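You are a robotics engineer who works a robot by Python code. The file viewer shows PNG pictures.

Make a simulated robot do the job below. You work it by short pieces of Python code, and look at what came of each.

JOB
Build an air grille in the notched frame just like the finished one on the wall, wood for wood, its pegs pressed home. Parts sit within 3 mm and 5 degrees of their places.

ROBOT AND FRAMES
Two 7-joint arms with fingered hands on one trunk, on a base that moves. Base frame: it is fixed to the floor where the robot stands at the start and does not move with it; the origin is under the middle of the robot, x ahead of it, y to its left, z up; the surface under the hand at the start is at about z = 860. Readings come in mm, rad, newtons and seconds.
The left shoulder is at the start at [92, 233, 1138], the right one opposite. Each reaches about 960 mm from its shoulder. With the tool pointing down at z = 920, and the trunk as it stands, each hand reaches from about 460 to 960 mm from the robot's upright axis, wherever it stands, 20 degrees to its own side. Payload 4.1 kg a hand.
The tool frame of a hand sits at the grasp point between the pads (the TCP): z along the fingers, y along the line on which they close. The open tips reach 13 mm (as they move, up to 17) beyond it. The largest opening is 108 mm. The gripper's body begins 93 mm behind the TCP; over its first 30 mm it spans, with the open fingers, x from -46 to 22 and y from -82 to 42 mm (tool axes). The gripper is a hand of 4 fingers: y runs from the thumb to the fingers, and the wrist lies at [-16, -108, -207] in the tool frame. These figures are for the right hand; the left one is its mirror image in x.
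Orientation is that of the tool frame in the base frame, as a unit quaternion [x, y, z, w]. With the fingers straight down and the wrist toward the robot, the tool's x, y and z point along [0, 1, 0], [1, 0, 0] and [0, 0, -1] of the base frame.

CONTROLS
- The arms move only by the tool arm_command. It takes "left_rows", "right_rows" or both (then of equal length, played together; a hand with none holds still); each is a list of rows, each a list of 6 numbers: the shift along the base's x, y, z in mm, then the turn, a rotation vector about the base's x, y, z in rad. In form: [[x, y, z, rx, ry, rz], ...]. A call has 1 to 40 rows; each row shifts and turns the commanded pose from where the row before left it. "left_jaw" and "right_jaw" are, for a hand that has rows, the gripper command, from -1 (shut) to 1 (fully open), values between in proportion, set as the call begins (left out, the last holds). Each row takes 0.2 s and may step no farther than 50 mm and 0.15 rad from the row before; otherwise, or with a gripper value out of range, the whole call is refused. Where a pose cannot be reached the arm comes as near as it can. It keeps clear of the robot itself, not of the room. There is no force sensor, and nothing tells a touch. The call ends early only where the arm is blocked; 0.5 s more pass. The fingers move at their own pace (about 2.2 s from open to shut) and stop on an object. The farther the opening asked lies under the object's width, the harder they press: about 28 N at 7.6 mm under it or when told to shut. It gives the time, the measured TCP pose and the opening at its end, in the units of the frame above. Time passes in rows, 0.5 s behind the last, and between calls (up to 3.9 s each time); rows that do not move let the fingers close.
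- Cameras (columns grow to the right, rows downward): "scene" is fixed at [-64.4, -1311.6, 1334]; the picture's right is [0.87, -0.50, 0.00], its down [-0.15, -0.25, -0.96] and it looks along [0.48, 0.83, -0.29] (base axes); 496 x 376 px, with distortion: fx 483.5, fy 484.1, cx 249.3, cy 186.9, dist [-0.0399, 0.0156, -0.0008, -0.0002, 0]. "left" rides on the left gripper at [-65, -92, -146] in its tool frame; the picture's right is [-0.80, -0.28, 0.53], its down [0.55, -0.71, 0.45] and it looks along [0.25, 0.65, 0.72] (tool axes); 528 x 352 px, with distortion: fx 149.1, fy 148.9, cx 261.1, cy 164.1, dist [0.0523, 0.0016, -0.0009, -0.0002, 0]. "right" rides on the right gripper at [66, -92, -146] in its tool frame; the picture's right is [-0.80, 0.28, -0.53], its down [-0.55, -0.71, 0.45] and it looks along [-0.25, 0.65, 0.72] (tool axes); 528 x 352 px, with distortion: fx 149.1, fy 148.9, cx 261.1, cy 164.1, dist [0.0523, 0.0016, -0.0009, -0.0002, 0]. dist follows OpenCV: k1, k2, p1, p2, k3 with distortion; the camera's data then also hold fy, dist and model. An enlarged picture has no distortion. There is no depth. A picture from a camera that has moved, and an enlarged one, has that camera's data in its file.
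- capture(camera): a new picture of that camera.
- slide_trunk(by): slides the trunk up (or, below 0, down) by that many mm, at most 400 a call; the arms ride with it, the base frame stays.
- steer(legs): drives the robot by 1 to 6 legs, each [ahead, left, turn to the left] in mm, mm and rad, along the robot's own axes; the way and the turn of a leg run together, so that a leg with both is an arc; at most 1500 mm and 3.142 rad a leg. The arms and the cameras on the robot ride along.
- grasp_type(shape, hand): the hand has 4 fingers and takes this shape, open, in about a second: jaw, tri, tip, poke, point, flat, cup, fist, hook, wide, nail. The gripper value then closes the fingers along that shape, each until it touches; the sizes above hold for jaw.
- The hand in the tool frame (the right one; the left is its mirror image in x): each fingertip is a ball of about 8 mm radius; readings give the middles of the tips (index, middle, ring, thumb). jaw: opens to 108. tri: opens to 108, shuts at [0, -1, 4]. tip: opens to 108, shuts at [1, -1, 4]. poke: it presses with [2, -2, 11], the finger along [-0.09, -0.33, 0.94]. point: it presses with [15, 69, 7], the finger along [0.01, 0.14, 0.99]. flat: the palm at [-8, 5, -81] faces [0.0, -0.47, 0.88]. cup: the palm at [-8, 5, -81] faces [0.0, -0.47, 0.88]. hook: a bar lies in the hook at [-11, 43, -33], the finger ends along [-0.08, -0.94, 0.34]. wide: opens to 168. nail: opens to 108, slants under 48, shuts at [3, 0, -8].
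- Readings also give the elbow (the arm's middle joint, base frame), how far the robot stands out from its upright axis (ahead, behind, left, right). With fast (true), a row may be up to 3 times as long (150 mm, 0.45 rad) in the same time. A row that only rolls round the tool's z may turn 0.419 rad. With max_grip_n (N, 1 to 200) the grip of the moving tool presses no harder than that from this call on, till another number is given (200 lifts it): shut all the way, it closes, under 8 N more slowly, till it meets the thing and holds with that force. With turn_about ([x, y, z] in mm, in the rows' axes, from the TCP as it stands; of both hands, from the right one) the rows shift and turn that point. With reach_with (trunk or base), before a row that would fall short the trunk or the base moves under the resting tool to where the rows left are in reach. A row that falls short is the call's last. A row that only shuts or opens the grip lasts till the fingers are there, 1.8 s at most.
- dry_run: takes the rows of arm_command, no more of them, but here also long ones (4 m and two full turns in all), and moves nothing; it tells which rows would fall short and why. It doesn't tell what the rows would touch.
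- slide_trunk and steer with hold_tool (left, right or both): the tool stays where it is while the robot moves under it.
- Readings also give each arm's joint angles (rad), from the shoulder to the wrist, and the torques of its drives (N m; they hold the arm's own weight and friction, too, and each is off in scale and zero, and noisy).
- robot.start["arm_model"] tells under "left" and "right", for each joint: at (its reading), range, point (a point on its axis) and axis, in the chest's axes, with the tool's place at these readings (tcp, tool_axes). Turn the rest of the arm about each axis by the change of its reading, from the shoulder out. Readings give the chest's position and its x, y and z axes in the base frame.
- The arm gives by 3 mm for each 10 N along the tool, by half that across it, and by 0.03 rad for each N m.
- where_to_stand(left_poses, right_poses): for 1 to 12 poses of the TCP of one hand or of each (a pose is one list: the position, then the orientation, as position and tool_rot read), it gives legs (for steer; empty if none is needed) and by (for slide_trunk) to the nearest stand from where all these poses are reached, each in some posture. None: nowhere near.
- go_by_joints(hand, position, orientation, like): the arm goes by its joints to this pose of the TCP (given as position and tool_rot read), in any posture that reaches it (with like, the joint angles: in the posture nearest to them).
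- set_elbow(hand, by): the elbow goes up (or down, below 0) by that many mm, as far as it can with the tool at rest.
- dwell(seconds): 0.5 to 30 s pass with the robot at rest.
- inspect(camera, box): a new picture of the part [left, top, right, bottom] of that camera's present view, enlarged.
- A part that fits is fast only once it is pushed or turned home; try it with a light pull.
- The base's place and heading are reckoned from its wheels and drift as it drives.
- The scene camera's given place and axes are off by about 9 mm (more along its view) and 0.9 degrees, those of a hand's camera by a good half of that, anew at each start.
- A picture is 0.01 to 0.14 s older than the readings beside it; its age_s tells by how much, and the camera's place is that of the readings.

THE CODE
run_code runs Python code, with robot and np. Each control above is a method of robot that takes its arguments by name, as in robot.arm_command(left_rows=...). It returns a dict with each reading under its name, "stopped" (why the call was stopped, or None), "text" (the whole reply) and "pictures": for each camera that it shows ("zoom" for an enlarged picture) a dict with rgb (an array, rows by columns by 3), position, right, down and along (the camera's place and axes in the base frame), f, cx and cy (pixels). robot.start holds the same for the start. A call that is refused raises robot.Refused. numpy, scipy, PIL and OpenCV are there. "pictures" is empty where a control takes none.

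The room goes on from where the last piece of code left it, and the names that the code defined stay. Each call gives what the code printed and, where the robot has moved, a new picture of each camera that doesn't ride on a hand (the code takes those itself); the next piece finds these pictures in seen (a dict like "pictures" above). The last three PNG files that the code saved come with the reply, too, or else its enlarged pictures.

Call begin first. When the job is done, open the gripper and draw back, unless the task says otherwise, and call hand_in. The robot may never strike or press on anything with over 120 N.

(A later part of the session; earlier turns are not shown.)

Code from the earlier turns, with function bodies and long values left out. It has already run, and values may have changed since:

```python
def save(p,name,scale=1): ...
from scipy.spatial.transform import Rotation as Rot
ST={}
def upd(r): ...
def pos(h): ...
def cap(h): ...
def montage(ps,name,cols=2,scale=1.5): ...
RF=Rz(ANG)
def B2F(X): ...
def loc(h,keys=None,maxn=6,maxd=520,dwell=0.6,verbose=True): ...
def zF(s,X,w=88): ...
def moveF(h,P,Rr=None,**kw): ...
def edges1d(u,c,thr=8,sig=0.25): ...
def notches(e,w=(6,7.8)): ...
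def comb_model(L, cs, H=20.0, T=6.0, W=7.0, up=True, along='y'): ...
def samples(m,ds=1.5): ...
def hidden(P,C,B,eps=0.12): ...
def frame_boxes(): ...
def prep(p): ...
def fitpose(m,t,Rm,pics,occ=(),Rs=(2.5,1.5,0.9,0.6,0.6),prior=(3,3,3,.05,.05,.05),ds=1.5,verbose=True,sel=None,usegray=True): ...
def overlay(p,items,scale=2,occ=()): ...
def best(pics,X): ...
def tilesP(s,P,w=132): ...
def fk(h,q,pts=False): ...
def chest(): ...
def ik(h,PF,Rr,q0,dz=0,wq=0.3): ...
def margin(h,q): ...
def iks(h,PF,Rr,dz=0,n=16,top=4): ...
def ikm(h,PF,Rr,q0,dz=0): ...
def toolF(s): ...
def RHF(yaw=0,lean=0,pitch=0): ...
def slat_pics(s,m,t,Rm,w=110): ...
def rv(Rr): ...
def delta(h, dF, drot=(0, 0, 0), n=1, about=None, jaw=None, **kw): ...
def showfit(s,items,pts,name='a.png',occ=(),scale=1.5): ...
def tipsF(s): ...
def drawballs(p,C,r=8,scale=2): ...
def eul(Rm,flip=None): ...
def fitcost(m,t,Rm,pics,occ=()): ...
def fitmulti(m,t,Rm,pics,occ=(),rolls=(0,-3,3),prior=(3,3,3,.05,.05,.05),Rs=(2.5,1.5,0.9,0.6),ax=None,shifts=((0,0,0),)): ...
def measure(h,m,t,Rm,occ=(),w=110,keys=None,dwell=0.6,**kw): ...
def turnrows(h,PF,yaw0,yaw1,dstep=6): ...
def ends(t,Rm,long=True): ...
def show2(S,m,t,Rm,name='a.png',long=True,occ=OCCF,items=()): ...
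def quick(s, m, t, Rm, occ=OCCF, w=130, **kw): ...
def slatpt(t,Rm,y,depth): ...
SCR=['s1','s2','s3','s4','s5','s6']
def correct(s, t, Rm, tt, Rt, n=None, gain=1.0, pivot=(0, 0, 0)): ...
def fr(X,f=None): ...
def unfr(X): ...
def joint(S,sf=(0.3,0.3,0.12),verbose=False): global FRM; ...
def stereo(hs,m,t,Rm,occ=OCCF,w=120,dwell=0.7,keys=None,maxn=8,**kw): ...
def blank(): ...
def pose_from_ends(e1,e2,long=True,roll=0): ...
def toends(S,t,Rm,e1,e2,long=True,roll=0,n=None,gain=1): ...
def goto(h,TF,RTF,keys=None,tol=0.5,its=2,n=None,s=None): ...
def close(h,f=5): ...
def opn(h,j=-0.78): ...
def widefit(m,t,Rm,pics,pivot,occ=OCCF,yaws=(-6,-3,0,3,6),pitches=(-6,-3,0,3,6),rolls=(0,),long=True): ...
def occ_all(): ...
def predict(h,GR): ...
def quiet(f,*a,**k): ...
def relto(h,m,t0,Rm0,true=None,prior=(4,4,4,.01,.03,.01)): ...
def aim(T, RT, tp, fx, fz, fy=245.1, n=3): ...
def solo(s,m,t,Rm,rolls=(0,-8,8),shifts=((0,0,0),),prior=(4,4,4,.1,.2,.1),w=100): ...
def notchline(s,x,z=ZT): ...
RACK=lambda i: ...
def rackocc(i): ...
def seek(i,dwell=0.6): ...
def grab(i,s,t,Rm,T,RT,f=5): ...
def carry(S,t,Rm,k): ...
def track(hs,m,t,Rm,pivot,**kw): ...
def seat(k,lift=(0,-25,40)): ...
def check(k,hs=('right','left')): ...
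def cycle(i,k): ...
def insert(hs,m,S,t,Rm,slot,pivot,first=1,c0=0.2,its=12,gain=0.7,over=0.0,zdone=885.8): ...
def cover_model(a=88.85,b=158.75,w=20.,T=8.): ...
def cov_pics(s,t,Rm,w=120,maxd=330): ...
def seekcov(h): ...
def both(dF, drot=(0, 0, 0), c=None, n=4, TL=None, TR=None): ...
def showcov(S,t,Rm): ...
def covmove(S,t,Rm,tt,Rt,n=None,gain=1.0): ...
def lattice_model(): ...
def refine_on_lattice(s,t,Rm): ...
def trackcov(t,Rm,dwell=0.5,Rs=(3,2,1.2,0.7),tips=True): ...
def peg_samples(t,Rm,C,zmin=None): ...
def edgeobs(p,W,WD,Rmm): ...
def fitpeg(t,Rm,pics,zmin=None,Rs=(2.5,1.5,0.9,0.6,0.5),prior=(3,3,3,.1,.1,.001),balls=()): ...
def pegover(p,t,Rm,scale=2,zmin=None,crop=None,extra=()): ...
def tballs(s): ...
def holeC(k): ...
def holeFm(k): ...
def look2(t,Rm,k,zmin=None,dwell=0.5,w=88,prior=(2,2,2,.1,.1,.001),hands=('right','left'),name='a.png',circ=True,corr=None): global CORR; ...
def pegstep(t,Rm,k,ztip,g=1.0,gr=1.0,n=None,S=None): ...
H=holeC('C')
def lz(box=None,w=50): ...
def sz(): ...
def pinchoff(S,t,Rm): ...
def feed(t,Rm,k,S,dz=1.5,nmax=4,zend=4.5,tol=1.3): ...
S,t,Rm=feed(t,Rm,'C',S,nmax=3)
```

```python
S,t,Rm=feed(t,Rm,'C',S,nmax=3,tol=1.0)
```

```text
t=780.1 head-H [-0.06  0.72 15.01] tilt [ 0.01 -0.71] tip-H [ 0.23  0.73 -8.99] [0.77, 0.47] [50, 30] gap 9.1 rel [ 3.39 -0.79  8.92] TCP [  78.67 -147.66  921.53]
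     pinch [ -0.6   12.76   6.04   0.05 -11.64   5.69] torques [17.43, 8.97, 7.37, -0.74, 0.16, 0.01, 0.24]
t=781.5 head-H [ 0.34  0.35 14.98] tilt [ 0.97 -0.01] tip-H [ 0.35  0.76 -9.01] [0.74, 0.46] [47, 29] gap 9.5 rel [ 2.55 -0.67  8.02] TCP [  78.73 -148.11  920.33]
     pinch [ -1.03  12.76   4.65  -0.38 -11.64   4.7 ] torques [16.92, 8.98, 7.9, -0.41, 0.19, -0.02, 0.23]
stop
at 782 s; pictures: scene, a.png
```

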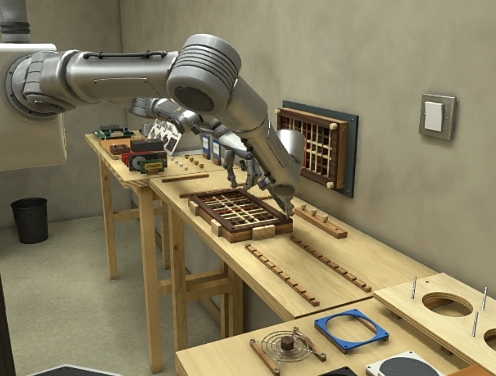

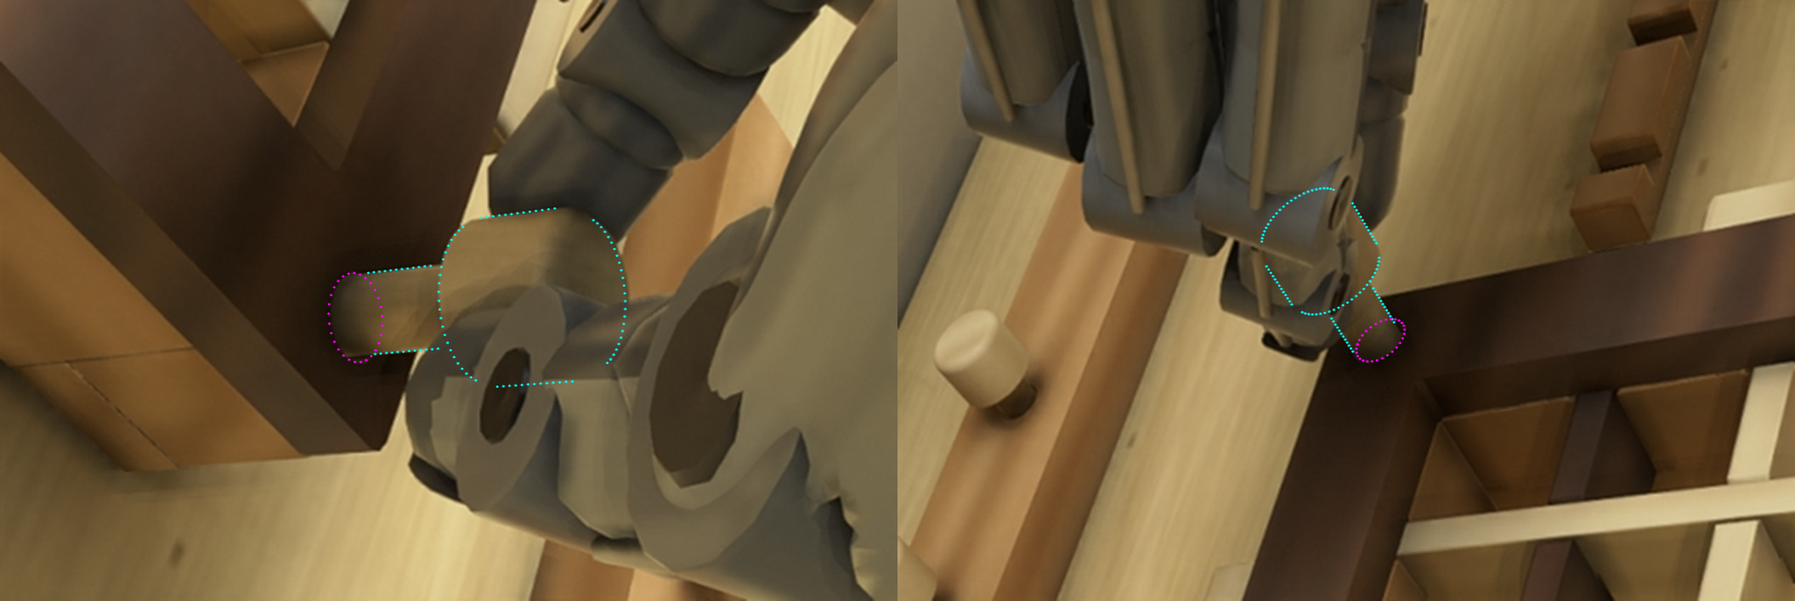

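```python
delta('right',[0,0,1.0],n=1);opn('right',-0.58);delta('right',[0,0,14],n=3);delta('right',[0,0,16],n=2);delta('right',[0,12,0],n=1)
S,P,t,Rm=look2(t,Rm,'C',circ=False,zmin=898,w=60,prior=(2,2,2,.15,.15,.001))
ax=Rm.apply([0,0,1]);l=(t[2]-H[2])/ax[2];print('axis meets top at',t-ax*l-H,'len above',l)
montage(P,'b.png',2,1.7)
```

```text
opened 19.7 [[0.0, 19.4, 4.9], [-8.5, -4.1, -51.2], [-27.1, -7.2, -59.6], [-0.9, -20.2, 3.2]]
t=787.3 head-H [ 1.72  0.53 15.07] tilt [-0.11  3.39] tip-H [ 0.3   0.5  -8.88] [0.58, 0.6] [97, 98] gap 19.4 rel [ 13.88 -13.36  34.18] TCP [  78.73 -136.38  949.39]
axis meets top at [0.83 0.51 0.  ] len above 15.100655231293981
at 787 s; pictures: scene, a.png, b.png
```

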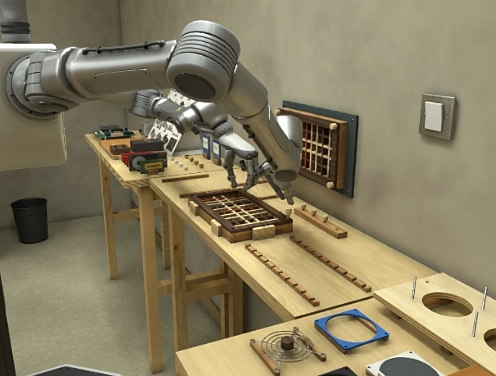

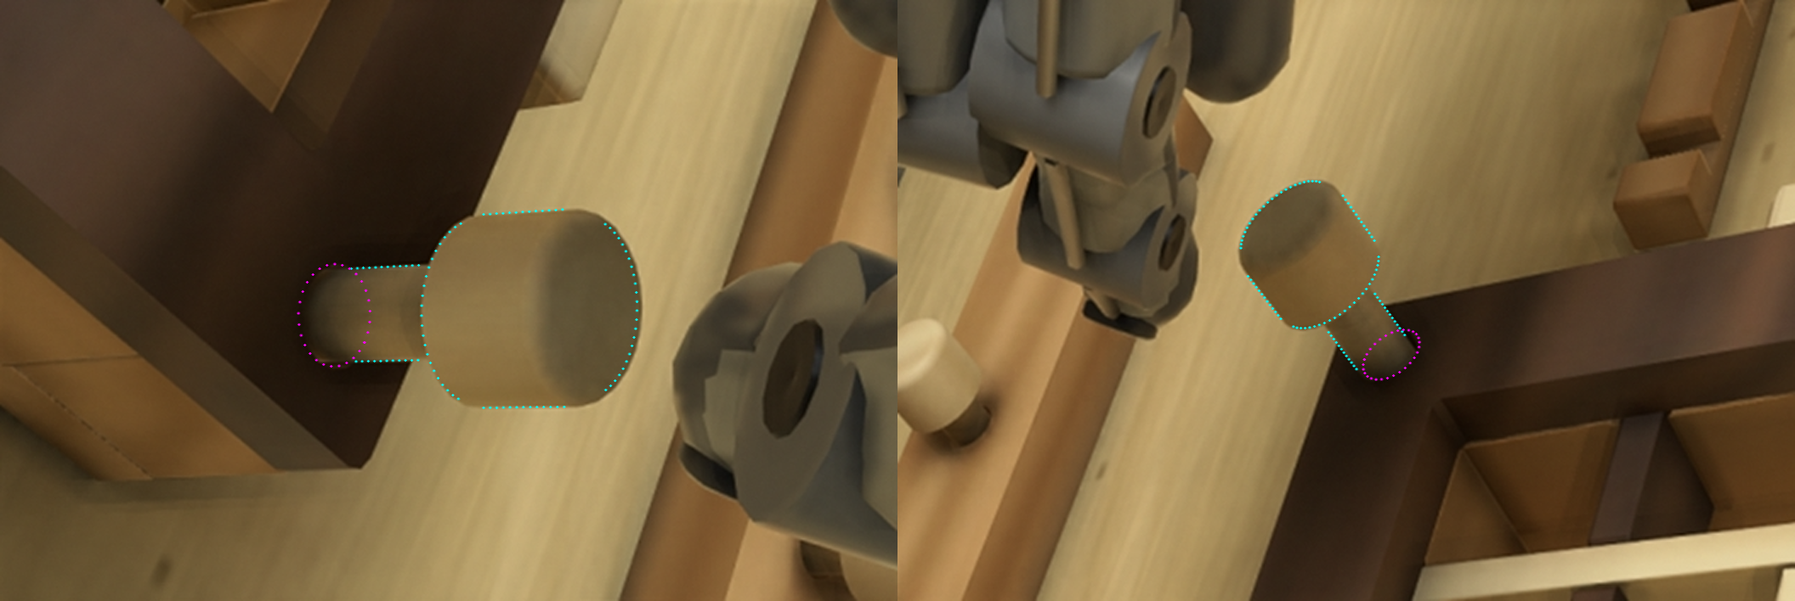

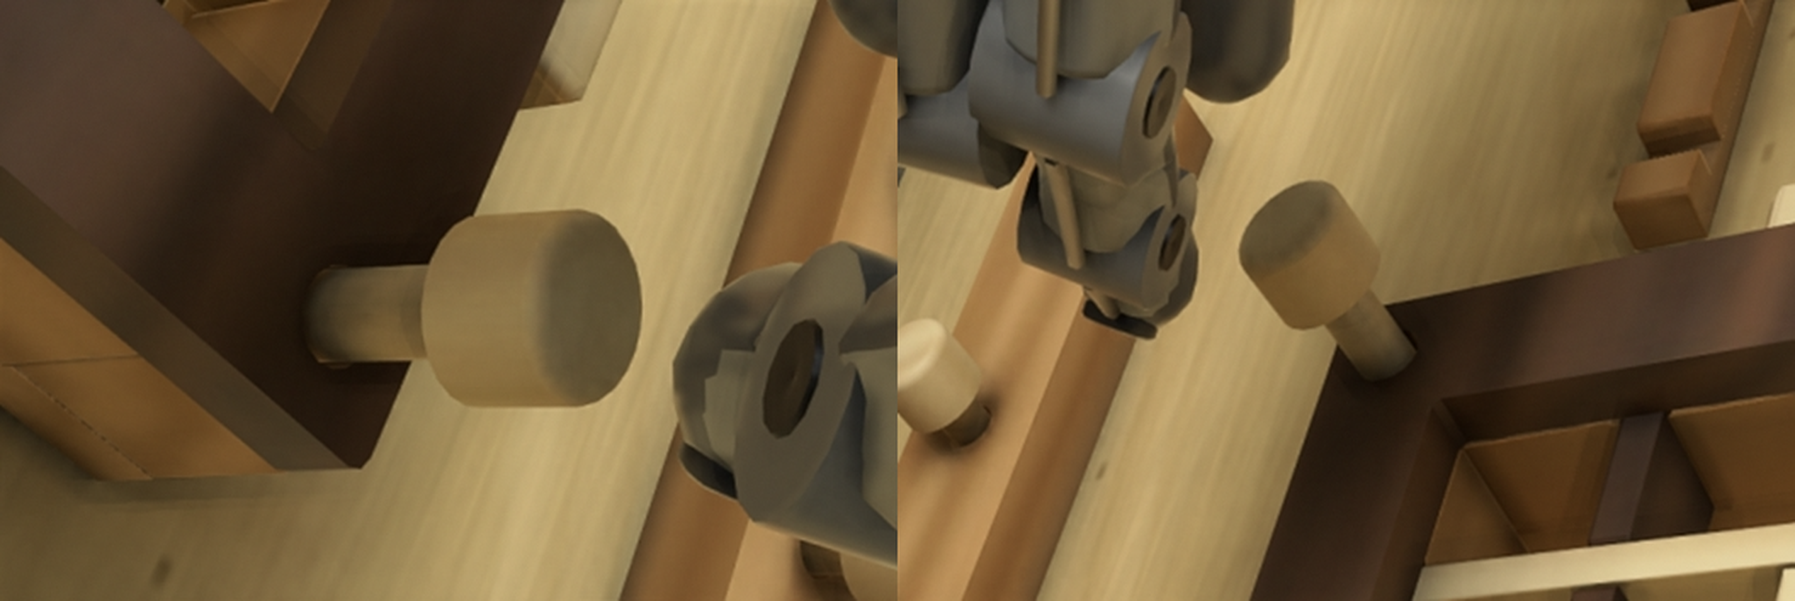

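```python
tpeg,Rpeg=t.copy(),Rm
delta('right',[0,-12,30],n=3)
fd=np.array([-0.09,-0.33,0.94]);fd/=np.linalg.norm(fd)
def Rpoke(yaw,h='right'):
    R_=RHF(yaw);d=R_.apply(fd*([1,1,1] if h=='right' else [-1,1,1]));ax=np.cross(d,[0,0,-1]);return Rot.from_rotvec(ax/np.linalg.norm(ax)*np.arcsin(np.linalg.norm(ax)))*R_
for yaw in(90,70,50):
    q,e,el=ikm('right',[79,-149,935],RF*Rpoke(yaw),np.array(ST['right_joint angles']));print(yaw,q.round(2),round(e,2),el[3],el[-2],margin('right',q))
print(ST['right_joint angles'])
upd(robot.grasp_type(shape='poke',hand='right'));print(ST['right_fingertips'],ST['right_finger_gap'])
RK=Rpoke(80)
moveF('right',[79,-149,975],RF*RK,step=15,rstep=0.1)
s=loc('right',keys=SCR);print(tipsF(s));save(s['F'],'a.png',2);save(cap('left'),'b.png',2)
```

```text
90 [ 1.08  1.18 -1.61  1.12 -0.24  1.19  1.23] 0.01 [-196.48 -372.28 1215.37] [ 112.21 -319.19 1092.27] 0.8122863042196133
70 [ 1.01  1.34 -1.58  1.42 -0.13  0.77  1.34] 0.0 [-241.01 -409.21 1233.44] [  52.   -320.29 1092.27] 0.9883583047335378
50 [ 0.96  1.45 -1.57  1.73  0.12  0.3   1.27] 0.0 [-275.03 -430.3  1250.38] [  -4.96 -300.72 1092.27] 0.7839158712026351
[1.395, 1.489, -1.939, 1.754, -0.291, 0.415, 0.976]
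[[2.1, 4.5, 3.9], [-8.9, -3.9, -47.7], [-26.7, -7.6, -54.4], [5.8, -0.6, -40.0]] 0.4
right at [ 616.8 -337.9  975. ] err [-1.    0.65  0.  ] rot err deg [0.03 0.05 0.39] gap 0.4
loc right ['s3', 's2', 's4', 's1', 's5'] d [0.33 1.14 0.94] [-0.01 -0.05  0.02] res px [0.06 0.1  0.07 0.11 0.08]
[[  76.54 -145.5   972.64]
 [  90.34 -168.15 1020.46]
 [ 106.87 -177.07 1027.28]
 [  75.03 -163.55 1016.4 ]]
at 792 s; pictures: scene, a.png, b.png
```

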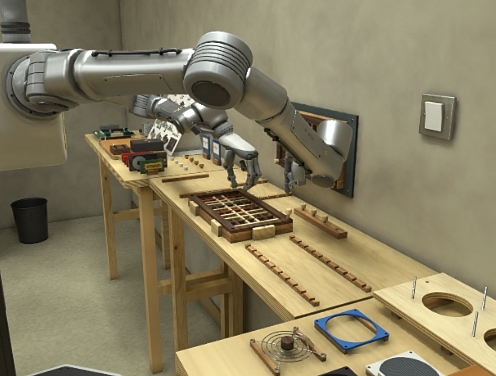

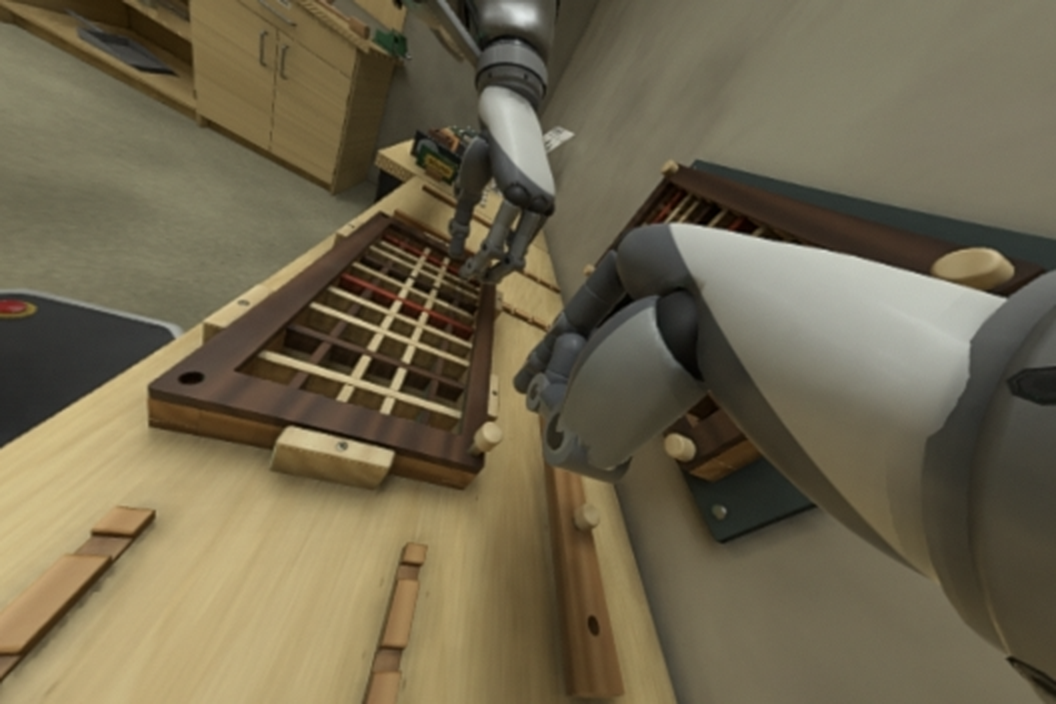

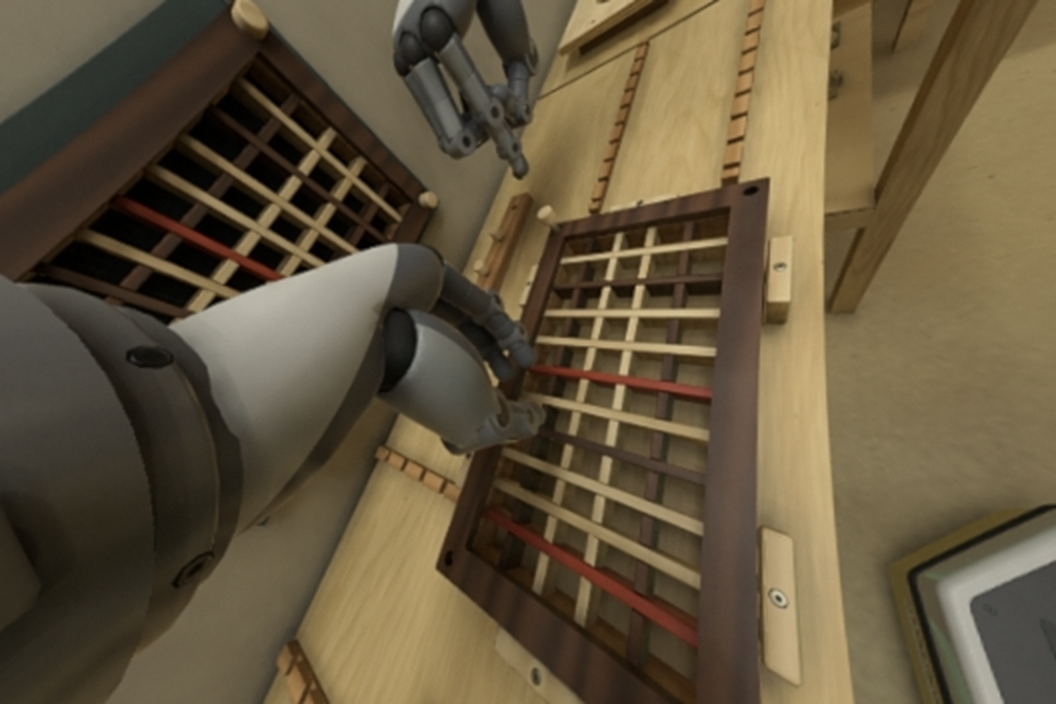

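```python
PK=np.array([2.1,4.5,3.9])
top=tpeg+Rpeg.apply([0,0,12])
TG=top+[-0.7,0.8,10.0]-RK.apply(PK)
s=goto('right',TG+[0,0,10],RK,keys=SCR,its=1,s=s)
s=goto('right',TG,RK,keys=SCR,its=1,s=s)
def tballs(s):
    tt=tipsF(s);T,RT=toolF(s)
    if ST[s['h']+'_shape']=='poke': return [(tt[0],8.5),(tt[0]+RT.apply([0,7,-8]),9),(tt[3],11)]
    return [(tt[3],10),(tt[3]+RT.apply([0,-6,-14]),14),(tt[0],8)]
S,P,t,Rm=look2(tpeg,Rpeg,'C',circ=False,zmin=898,w=70,prior=(1,1,1,.05,.05,.001));print(tipsF(S[0])[0]-H,ST['right_joint torques'])
montage([drawballs(p_,[tipsF(S[0])[0]]) for p_ in P],'b.png',2,0.85)
```

```text
goto right [  82.67 -153.45  946.75] err [-0.05 -0.19  0.7 ] [-0.12  0.06 -0.11] s3s2s4s1s5 elbow z 1270.6
  goto right [  82.51 -153.52  935.41] err [-0.21 -0.26 -0.64] [-0.09  0.06 -0.09] s3s2s4s1s5 elbow z 1268.2
t=796.2 head-H [ 1.57  0.73 14.91] tilt [0.13 3.32] tip-H [ 0.18  0.79 -9.05] [0.76, 0.51] [71, 80] gap 0.4 rel [ 0.13 -2.86 24.04] TCP [  82.59 -153.58  935.44]
[ 0.17 -4.19 35.57] [22.01, 10.61, 7.73, -2.42, 0.73, 0.47, 0.19]
at 796 s; pictures: scene, a.png, b.png
```

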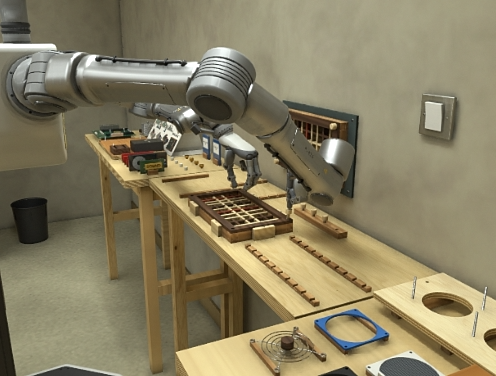

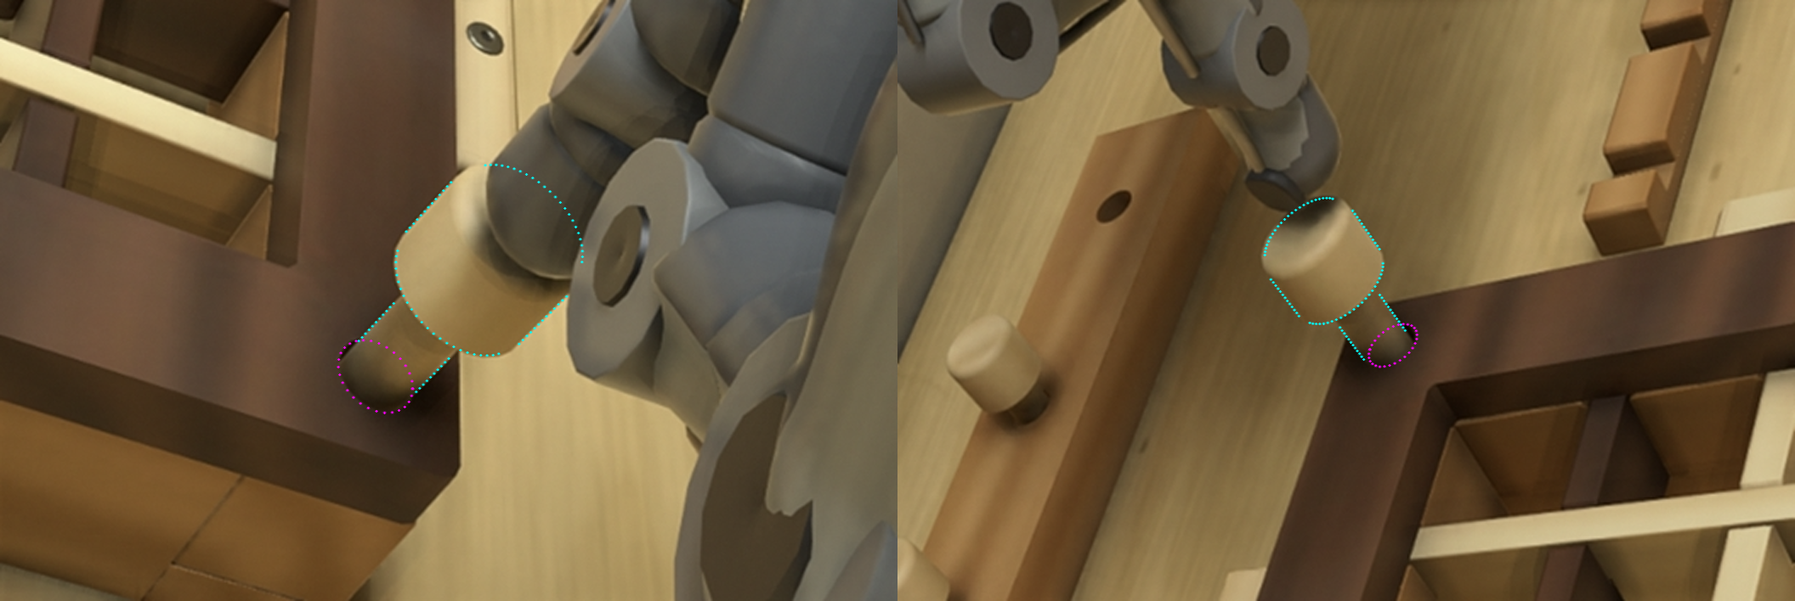

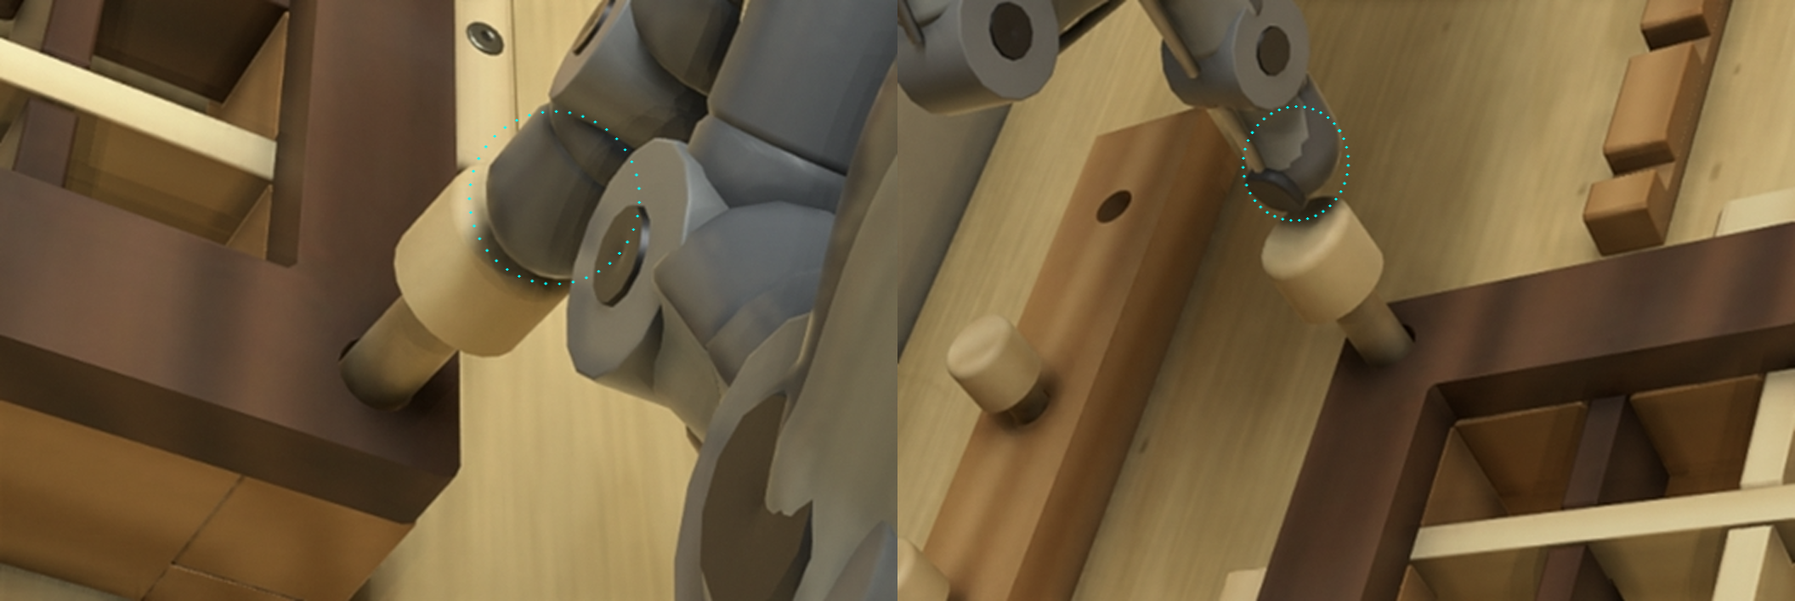

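```python
print(ST['right_fingertips'])
def plook(t,Rm,k,**kw):
    S,P,t,Rm=look2(t,Rm,k,circ=False,zmin=897.6,w=70,prior=(1,1,3,.05,.05,.001),**kw);H=holeC(k);h=S[0]['h']
    tip=tipsF(S[0])[0]+CORR[0];top=t+Rm.apply([0,0,12])
    print('     finger-H',tip-H,'finger-top',tip-top,'tool',ST[h+'_fingertips'][0],'tq',ST[h+'_joint torques'],'pos',B2F(pos(h)))
    return S,P,t,Rm,tip
tip=tipsF(S[0])[0]+CORR[0]
delta('right',np.r_[(top+[-0.5,0,0]-tip)[:2],1.0],n=2)
S,P,t,Rm,tip=plook(t,Rm,'C')
delta('right',np.r_[(top+[-0.5,0,0]-tip)[:2]*0.7,-3.0],n=2)
S,P,t,Rm,tip=plook(t,Rm,'C')
delta('right',[-0.8,0,-2.0],n=2)
S,P,t,Rm,tip=plook(t,Rm,'C')
```

```text
[[2.6, -0.9, 3.0], [-10.1, -3.9, -50.1], [-27.1, -7.1, -60.1], [5.3, -3.6, -44.2]]
t=797.6 head-H [ 1.64  0.77 14.85] tilt [0.13 3.38] tip-H [ 0.23  0.83 -9.11] [0.74, 0.51] [74, 77] gap 0.4 rel [ 1.21 -7.99 23.53] TCP [  84.62 -148.78  936.49]
     finger-H [ 1.94  0.51 36.61] finger-top [-0.41 -0.22  9.78] tool [2.6, -0.9, 3.0] tq [21.76, 9.82, 7.98, -2.64, 0.74, 0.48, 0.18] pos [  84.06 -150.75  936.5 ]
t=798.6 head-H [ 1.58  0.77 14.86] tilt [0.12 3.31] tip-H [ 0.2   0.83 -9.1 ] [0.75, 0.52] [72, 74] gap 0.4 rel [ 0.75 -6.95 21.04] TCP [  83.85 -148.82  933.86]
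     finger-H [ 1.16  0.47 33.98] finger-top [-1.11 -0.27  7.13] tool [2.6, -0.9, 3.0] tq [22.74, 10.35, 7.99, -2.58, 0.76, 0.47, 0.17] pos [  83.37 -150.9   932.8 ]
t=800.0 head-H [ 1.63  2.05 14.79] tilt [-2.86  3.64] tip-H [ 0.1   0.86 -9.14] [0.74, 0.54] [70, 73] gap 0.4 rel [ 0.92 -4.66 19.04] TCP [  83.6  -149.05  931.13]
     finger-H [ 1.71  3.16 31.43] finger-top [-0.69  0.52  4.69] tool [2.3, 2.0, 3.8] tq [21.5, 10.78, 7.86, -1.96, 0.59, 0.35, 0.15] pos [  83.91 -150.16  930.6 ]
at 800 s; pictures: scene, a.png
```

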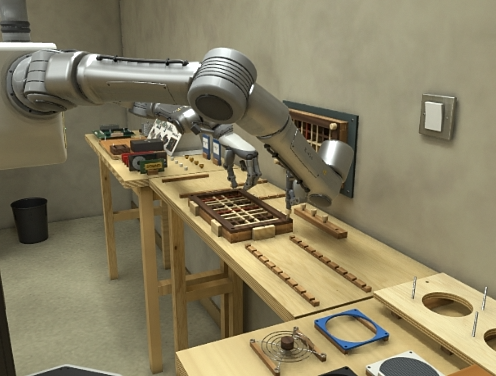

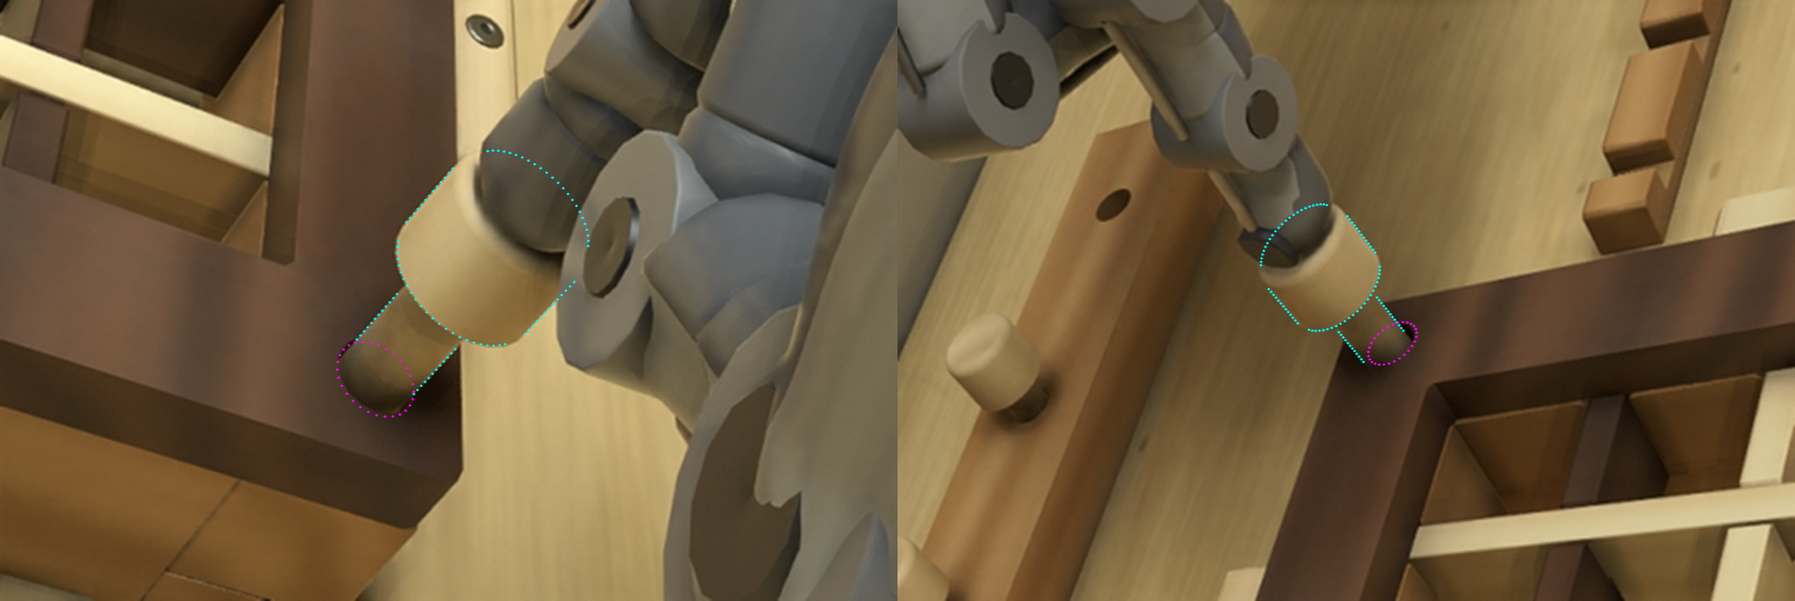

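```python
def pstep(t,Rm,k,dz,g=0.8,h='right',aim=None):
    H=holeC(k);top=t+Rm.apply([0,0,12]);tipp=t+Rm.apply([0,0,-24]);aim=(tipp+holeFm(k))/2 if aim is None else aim
    e=np.clip((aim-top)[:2]*g,-2,2);delta(h,np.r_[e,-dz],n=2);return plook(t+np.r_[e*0.6,0],Rm,k)
S,P,t,Rm,tip=pstep(t,Rm,'C',0.3,g=1)
S,P,t,Rm,tip=pstep(t,Rm,'C',1.5)
S,P,t,Rm,tip=pstep(t,Rm,'C',2)
```

```text
t=801.2 head-H [ 0.42 -0.56 14.97] tilt [3.72 0.43] tip-H [ 0.25  1.   -8.98] [0.69, 0.49] [64, 70] gap 0.4 rel [ 0.24 -5.4  18.96] TCP [  81.85 -150.82  931.55]
     finger-H [-1.27 -1.54 31.36] finger-top [-1.78 -0.2   4.41] tool [3.0, -1.1, 3.3] tq [21.82, 10.55, 7.31, -2.19, 0.47, 0.28, 0.19] pos [  82.79 -153.66  932.2 ]
t=802.5 head-H [ 0.73  2.32 14.2 ] tilt [-3.75  1.57] tip-H [ 0.06  0.76 -9.74] [0.71, 0.54] [66, 68] gap 0.4 rel [ 0.04 -4.32 18.75] TCP [  81.73 -148.86  930.24]
     finger-H [-0.07  2.83 30.13] finger-top [-1.13 -0.27  3.97] tool [2.1, 1.4, 4.0] tq [20.32, 10.51, 6.3, -2.43, 0.23, 0.15, 0.15] pos [  81.94 -151.82  930.1 ]
t=803.9 head-H [ 0.15  1.57 12.41] tilt [-2.05  0.15] tip-H [  0.08   0.71 -11.57] [0.69, 0.55] [59, 62] gap 0.4 rel [-0.37 -2.98 19.  ] TCP [  80.54 -150.85  928.28]
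     finger-H [-1.3   2.   27.95] finger-top [-1.49  0.01  3.55] tool [2.3, 2.4, 4.6] tq [20.8, 9.57, 7.18, -2.2, 0.42, 0.28, 0.16] pos [  80.08 -152.47  928.3 ]
at 804 s; pictures: scene, a.png
```

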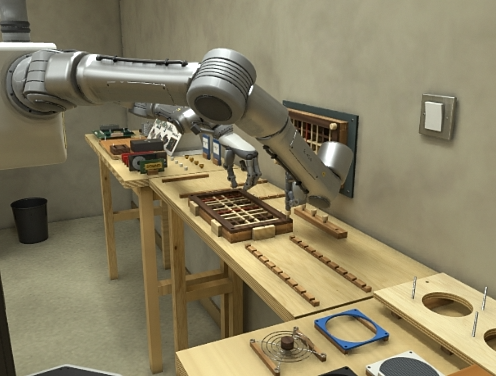

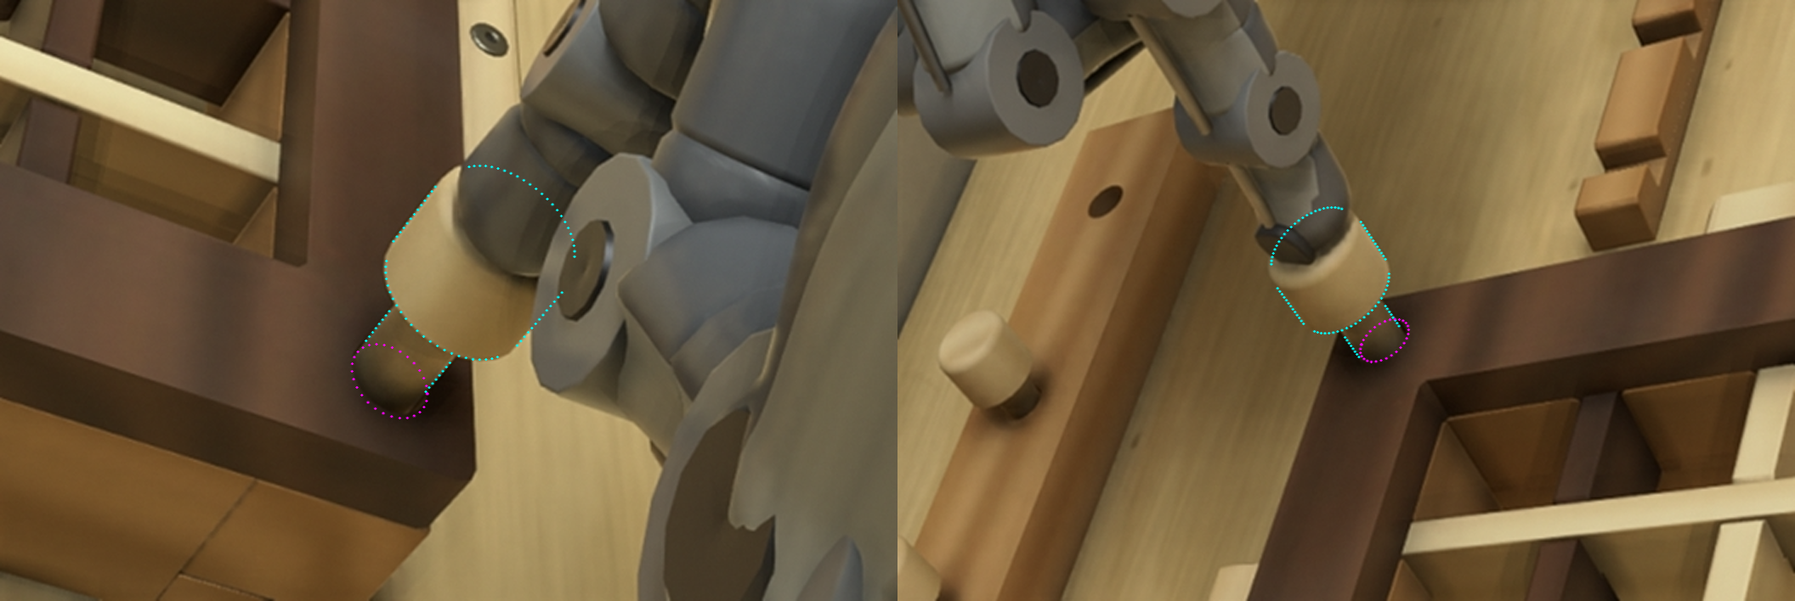

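```python
for i in range(4):
    z0=t[2]
    S,P,t,Rm,tip=pstep(t-[0,0,2.0],Rm,'C',2.5,g=0.3)
    if z0-t[2]<0.8 or np.linalg.norm((tip-t)[:2])>4: break
```

```text
t=805.2 head-H [-0.57 -0.24 10.09] tilt [ 3.43 -1.82] tip-H [  0.2    1.19 -13.85] [0.68, 0.57] [51, 58] gap 0.4 rel [-0.26 -4.68 19.15] TCP [  80.23 -151.16  926.66]
     finger-H [-1.7  -1.94 26.3 ] finger-top [-0.74 -0.99  4.23] tool [1.8, -1.0, 3.4] tq [20.89, 10.21, 6.97, -2.38, 0.44, 0.23, 0.16] pos [  80.33 -155.46  926.6 ]
t=806.4 head-H [-0.16 -0.1   9.05] tilt [ 2.57 -0.41] tip-H [  0.01   0.97 -14.93] [0.7, 0.57] [45, 58] gap 0.4 rel [-0.05 -4.14 18.58] TCP [  80.73 -151.36  924.88]
     finger-H [-2.57 -3.93 26.05] finger-top [-2.32 -3.29  5.01] tool [3.0, -2.4, 1.4] tq [20.66, 10.29, 6.23, -2.52, 0.2, 0.16, 0.15] pos [  81.11 -155.3   925.  ]
at 806 s; pictures: scene, a.png
```

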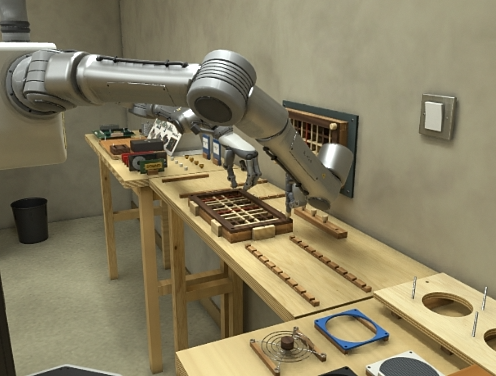

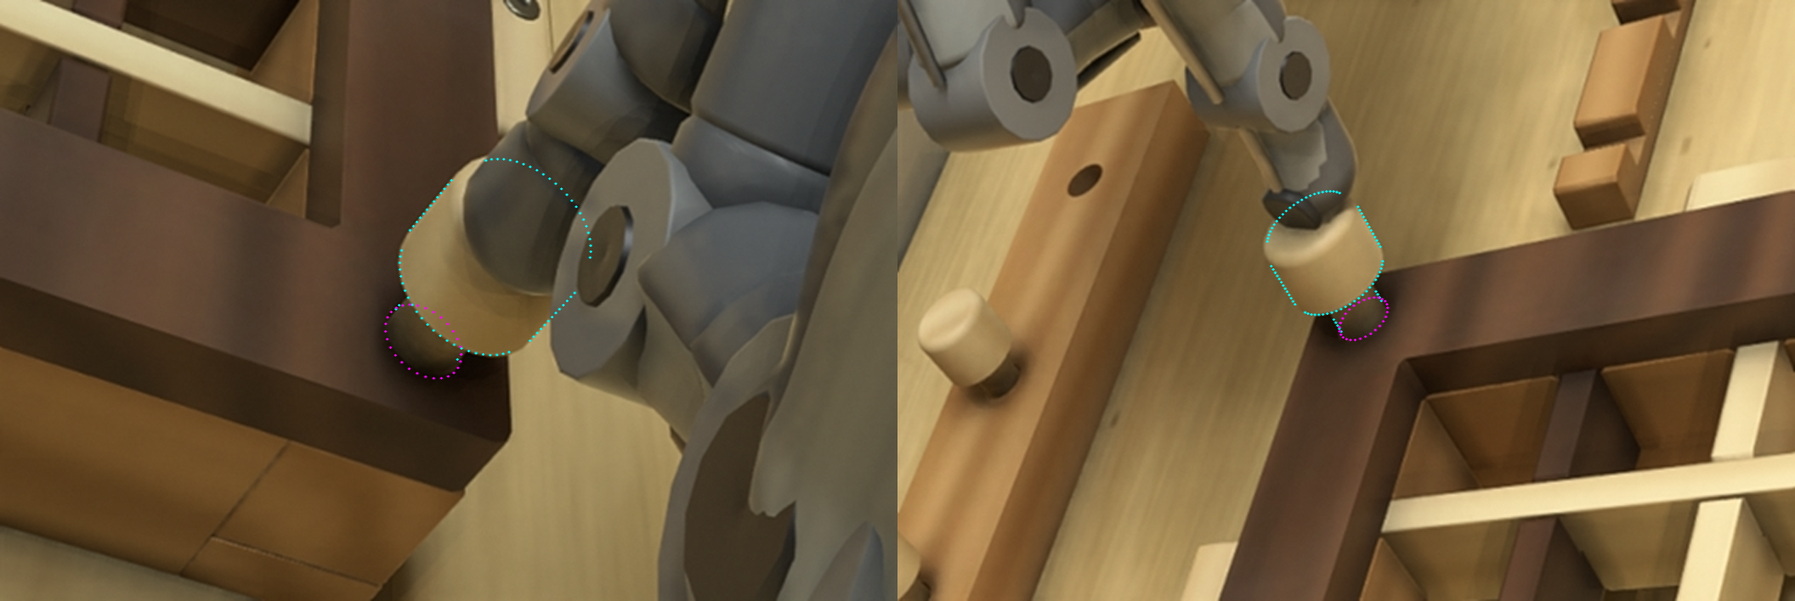

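```python
delta('right',[0,0,7],n=2,max_grip_n=200)
delta('right',[0,0,0],n=3);print(ST['right_fingertips'])
fd=np.array([-0.075,-0.40,0.91]);fd/=np.linalg.norm(fd);RK=Rpoke(80)
s=loc('right',keys=SCR,verbose=False);PK=np.array(ST['right_fingertips'][0]);print(PK)
top=t+Rm.apply([0,0,12])
s=goto('right',np.r_[holeC('C')[:2]+[0.1,0.6],top[2]+9]-RK.apply(PK),RK,keys=SCR,its=2,s=s)
S,P,t,Rm,tip=plook(t,Rm,'C');TQ0=np.array(ST['right_joint torques'])
for i in range(3):
    delta('right',[0,0,-3],n=2);S,P,t,Rm,tip=plook(t-[0,0,1],Rm,'C')
```

```text
[[1.8, -1.1, 2.8], [-10.1, -3.9, -50.1], [-27.1, -7.1, -60.1], [5.7, -4.1, -44.1]]
[2.6 0.1 2.9]
  goto right [  82.35 -150.02  930.1 ] err [ 0.09 -0.16  0.65] [-0.02 -0.27  0.33] s3s2s4s1s5 elbow z 1250.8
t=811.4 head-H [0.02 1.06 8.91] tilt [-0.72 -0.12] tip-H [  0.07   0.76 -15.09] [0.77, 0.58] [60, 59] gap 0.4 rel [ 1.33 -8.14 22.98] TCP [  82.36 -149.97  930.07]
     finger-H [-0.06  0.4  30.65] finger-top [-0.06 -0.82  9.74] tool [2.6, 0.1, 2.9] tq [21.81, 11.34, 7.69, -2.44, 0.7, 0.54, 0.2] pos [  82.18 -152.3   929.6 ]
t=812.6 head-H [0.06 0.94 8.86] tilt [-0.61 -0.17] tip-H [  0.13   0.68 -15.14] [0.79, 0.61] [56, 55] gap 0.4 rel [ 1.34 -6.55 20.33] TCP [  82.14 -150.45  926.95]
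     finger-H [-0.28 -0.09 27.53] finger-top [-0.31 -1.16  6.68] tool [2.6, 0.1, 2.9] tq [22.02, 11.08, 7.93, -2.31, 0.67, 0.53, 0.21] pos [  82.3 -152.6  926.5]
t=813.8 head-H [0.36 1.09 8.56] tilt [-1.08  0.53] tip-H [  0.13   0.64 -15.44] [0.78, 0.62] [57, 54] gap 0.4 rel [ 1.9  -6.79 18.83] TCP [  83.02 -149.58  925.34]
     finger-H [ 0.05  0.33 24.95] finger-top [-0.42 -0.99  4.39] tool [3.0, -0.8, 3.6] tq [20.48, 11.17, 6.54, -2.1, 0.23, 0.16, 0.15] pos [  82.73 -151.66  924.8 ]
t=815.4 head-H [0.   0.7  8.35] tilt [ 0.2  -0.23] tip-H [  0.1    0.78 -15.65] [0.74, 0.66] [49, 51] gap 0.4 rel [ 2.27 -6.01 15.57] TCP [  82.89 -149.41  921.82]
     finger-H [ 1.37  3.29 22.79] finger-top [1.41 2.64 2.44] tool [2.1, 2.5, 3.5] tq [19.66, 11.38, 6.47, -2.26, 0.18, 0.16, 0.19] pos [  83.27 -152.22  921.3 ]
at 815 s; pictures: scene, a.png
```

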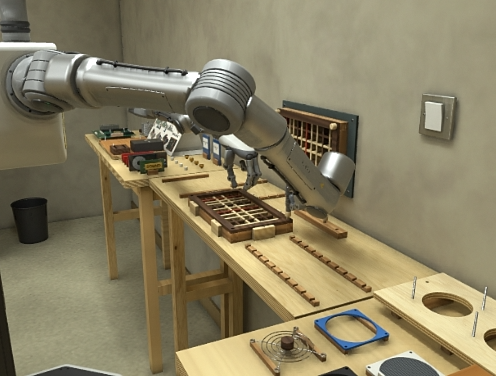

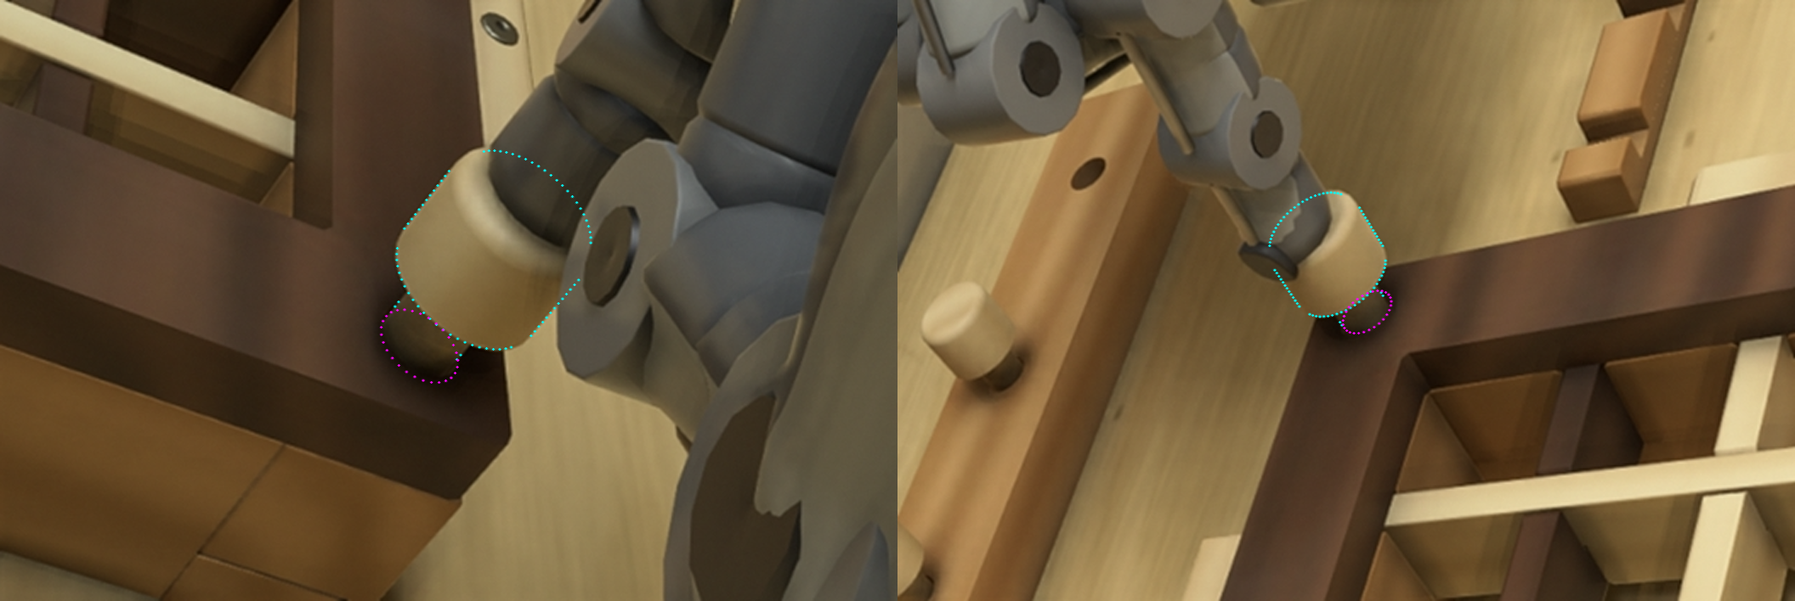

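```python
def jac(h,q=None):
    q=np.array(ST[h+'_joint angles']) if q is None else q
    c,Rc=chest();J=[]
    for i in range(7):
        d=np.zeros(7);d[i]=1e-4;J.append(RF.inv().apply(Rc@(fk(h,q+d)[0]-fk(h,q-d)[0])/2e-4)/1000)
    return np.array(J)
def force(h,tq0,tq=None):
    tq=np.array(ST[h+'_joint torques']) if tq is None else np.array(tq)
    J=jac(h);w=1/np.array([.5,.4,.4,.2,.04,.04,.03]);d=tq-np.array(tq0)
    F=np.linalg.lstsq(-J*w[:,None],d*w,rcond=None)[0]
    return F,-(d*w)@(J[:,2]*w)/((J[:,2]*w)@(J[:,2]*w))
print(jac('right').round(3))
TQ0=np.array([21.9,11.2,7.8,-2.38,0.69,0.535,0.205])
print(force('right',TQ0),force('right',TQ0,[20.48, 11.17, 6.54, -2.1, 0.23, 0.16, 0.15]))
upd(robot.dwell(seconds=2));S,P,t,Rm,tip=plook(t,Rm,'C');print(force('right',TQ0))
```

```text
[[ 0.35  0.19  0.52]
 [ 0.05 -0.59  0.18]
 [ 0.27  0.21  0.39]
 [-0.3   0.38  0.01]
 [ 0.13  0.04  0.14]
 [-0.18  0.09  0.12]
 [-0.04  0.01  0.02]]
(array([0.42, 0.59, 3.24]), np.float64(3.4872740570945755)) (array([0.1 , 0.04, 3.24]), np.float64(3.2569426660987406))
t=817.9 head-H [-1.28 -1.61  8.09] tilt [ 5.11 -1.28] tip-H [ -0.73   0.52 -15.81] [0.74, 0.66] [49, 49] gap 0.4 rel [ 2.95 -8.48 14.46] TCP [  82.69 -149.13  921.49]
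     finger-H [-0.63 -0.46 21.75] finger-top [0.93 2.22 1.72] tool [3.2, -1.7, 2.5] tq [20.23, 11.87, 6.4, -2.37, 0.12, 0.27, 0.17] pos [  82.37 -153.39  921.  ]
(array([1.05, 1.32, 2.75]), np.float64(3.3090026485029673))
at 818 s; pictures: scene, a.png
```

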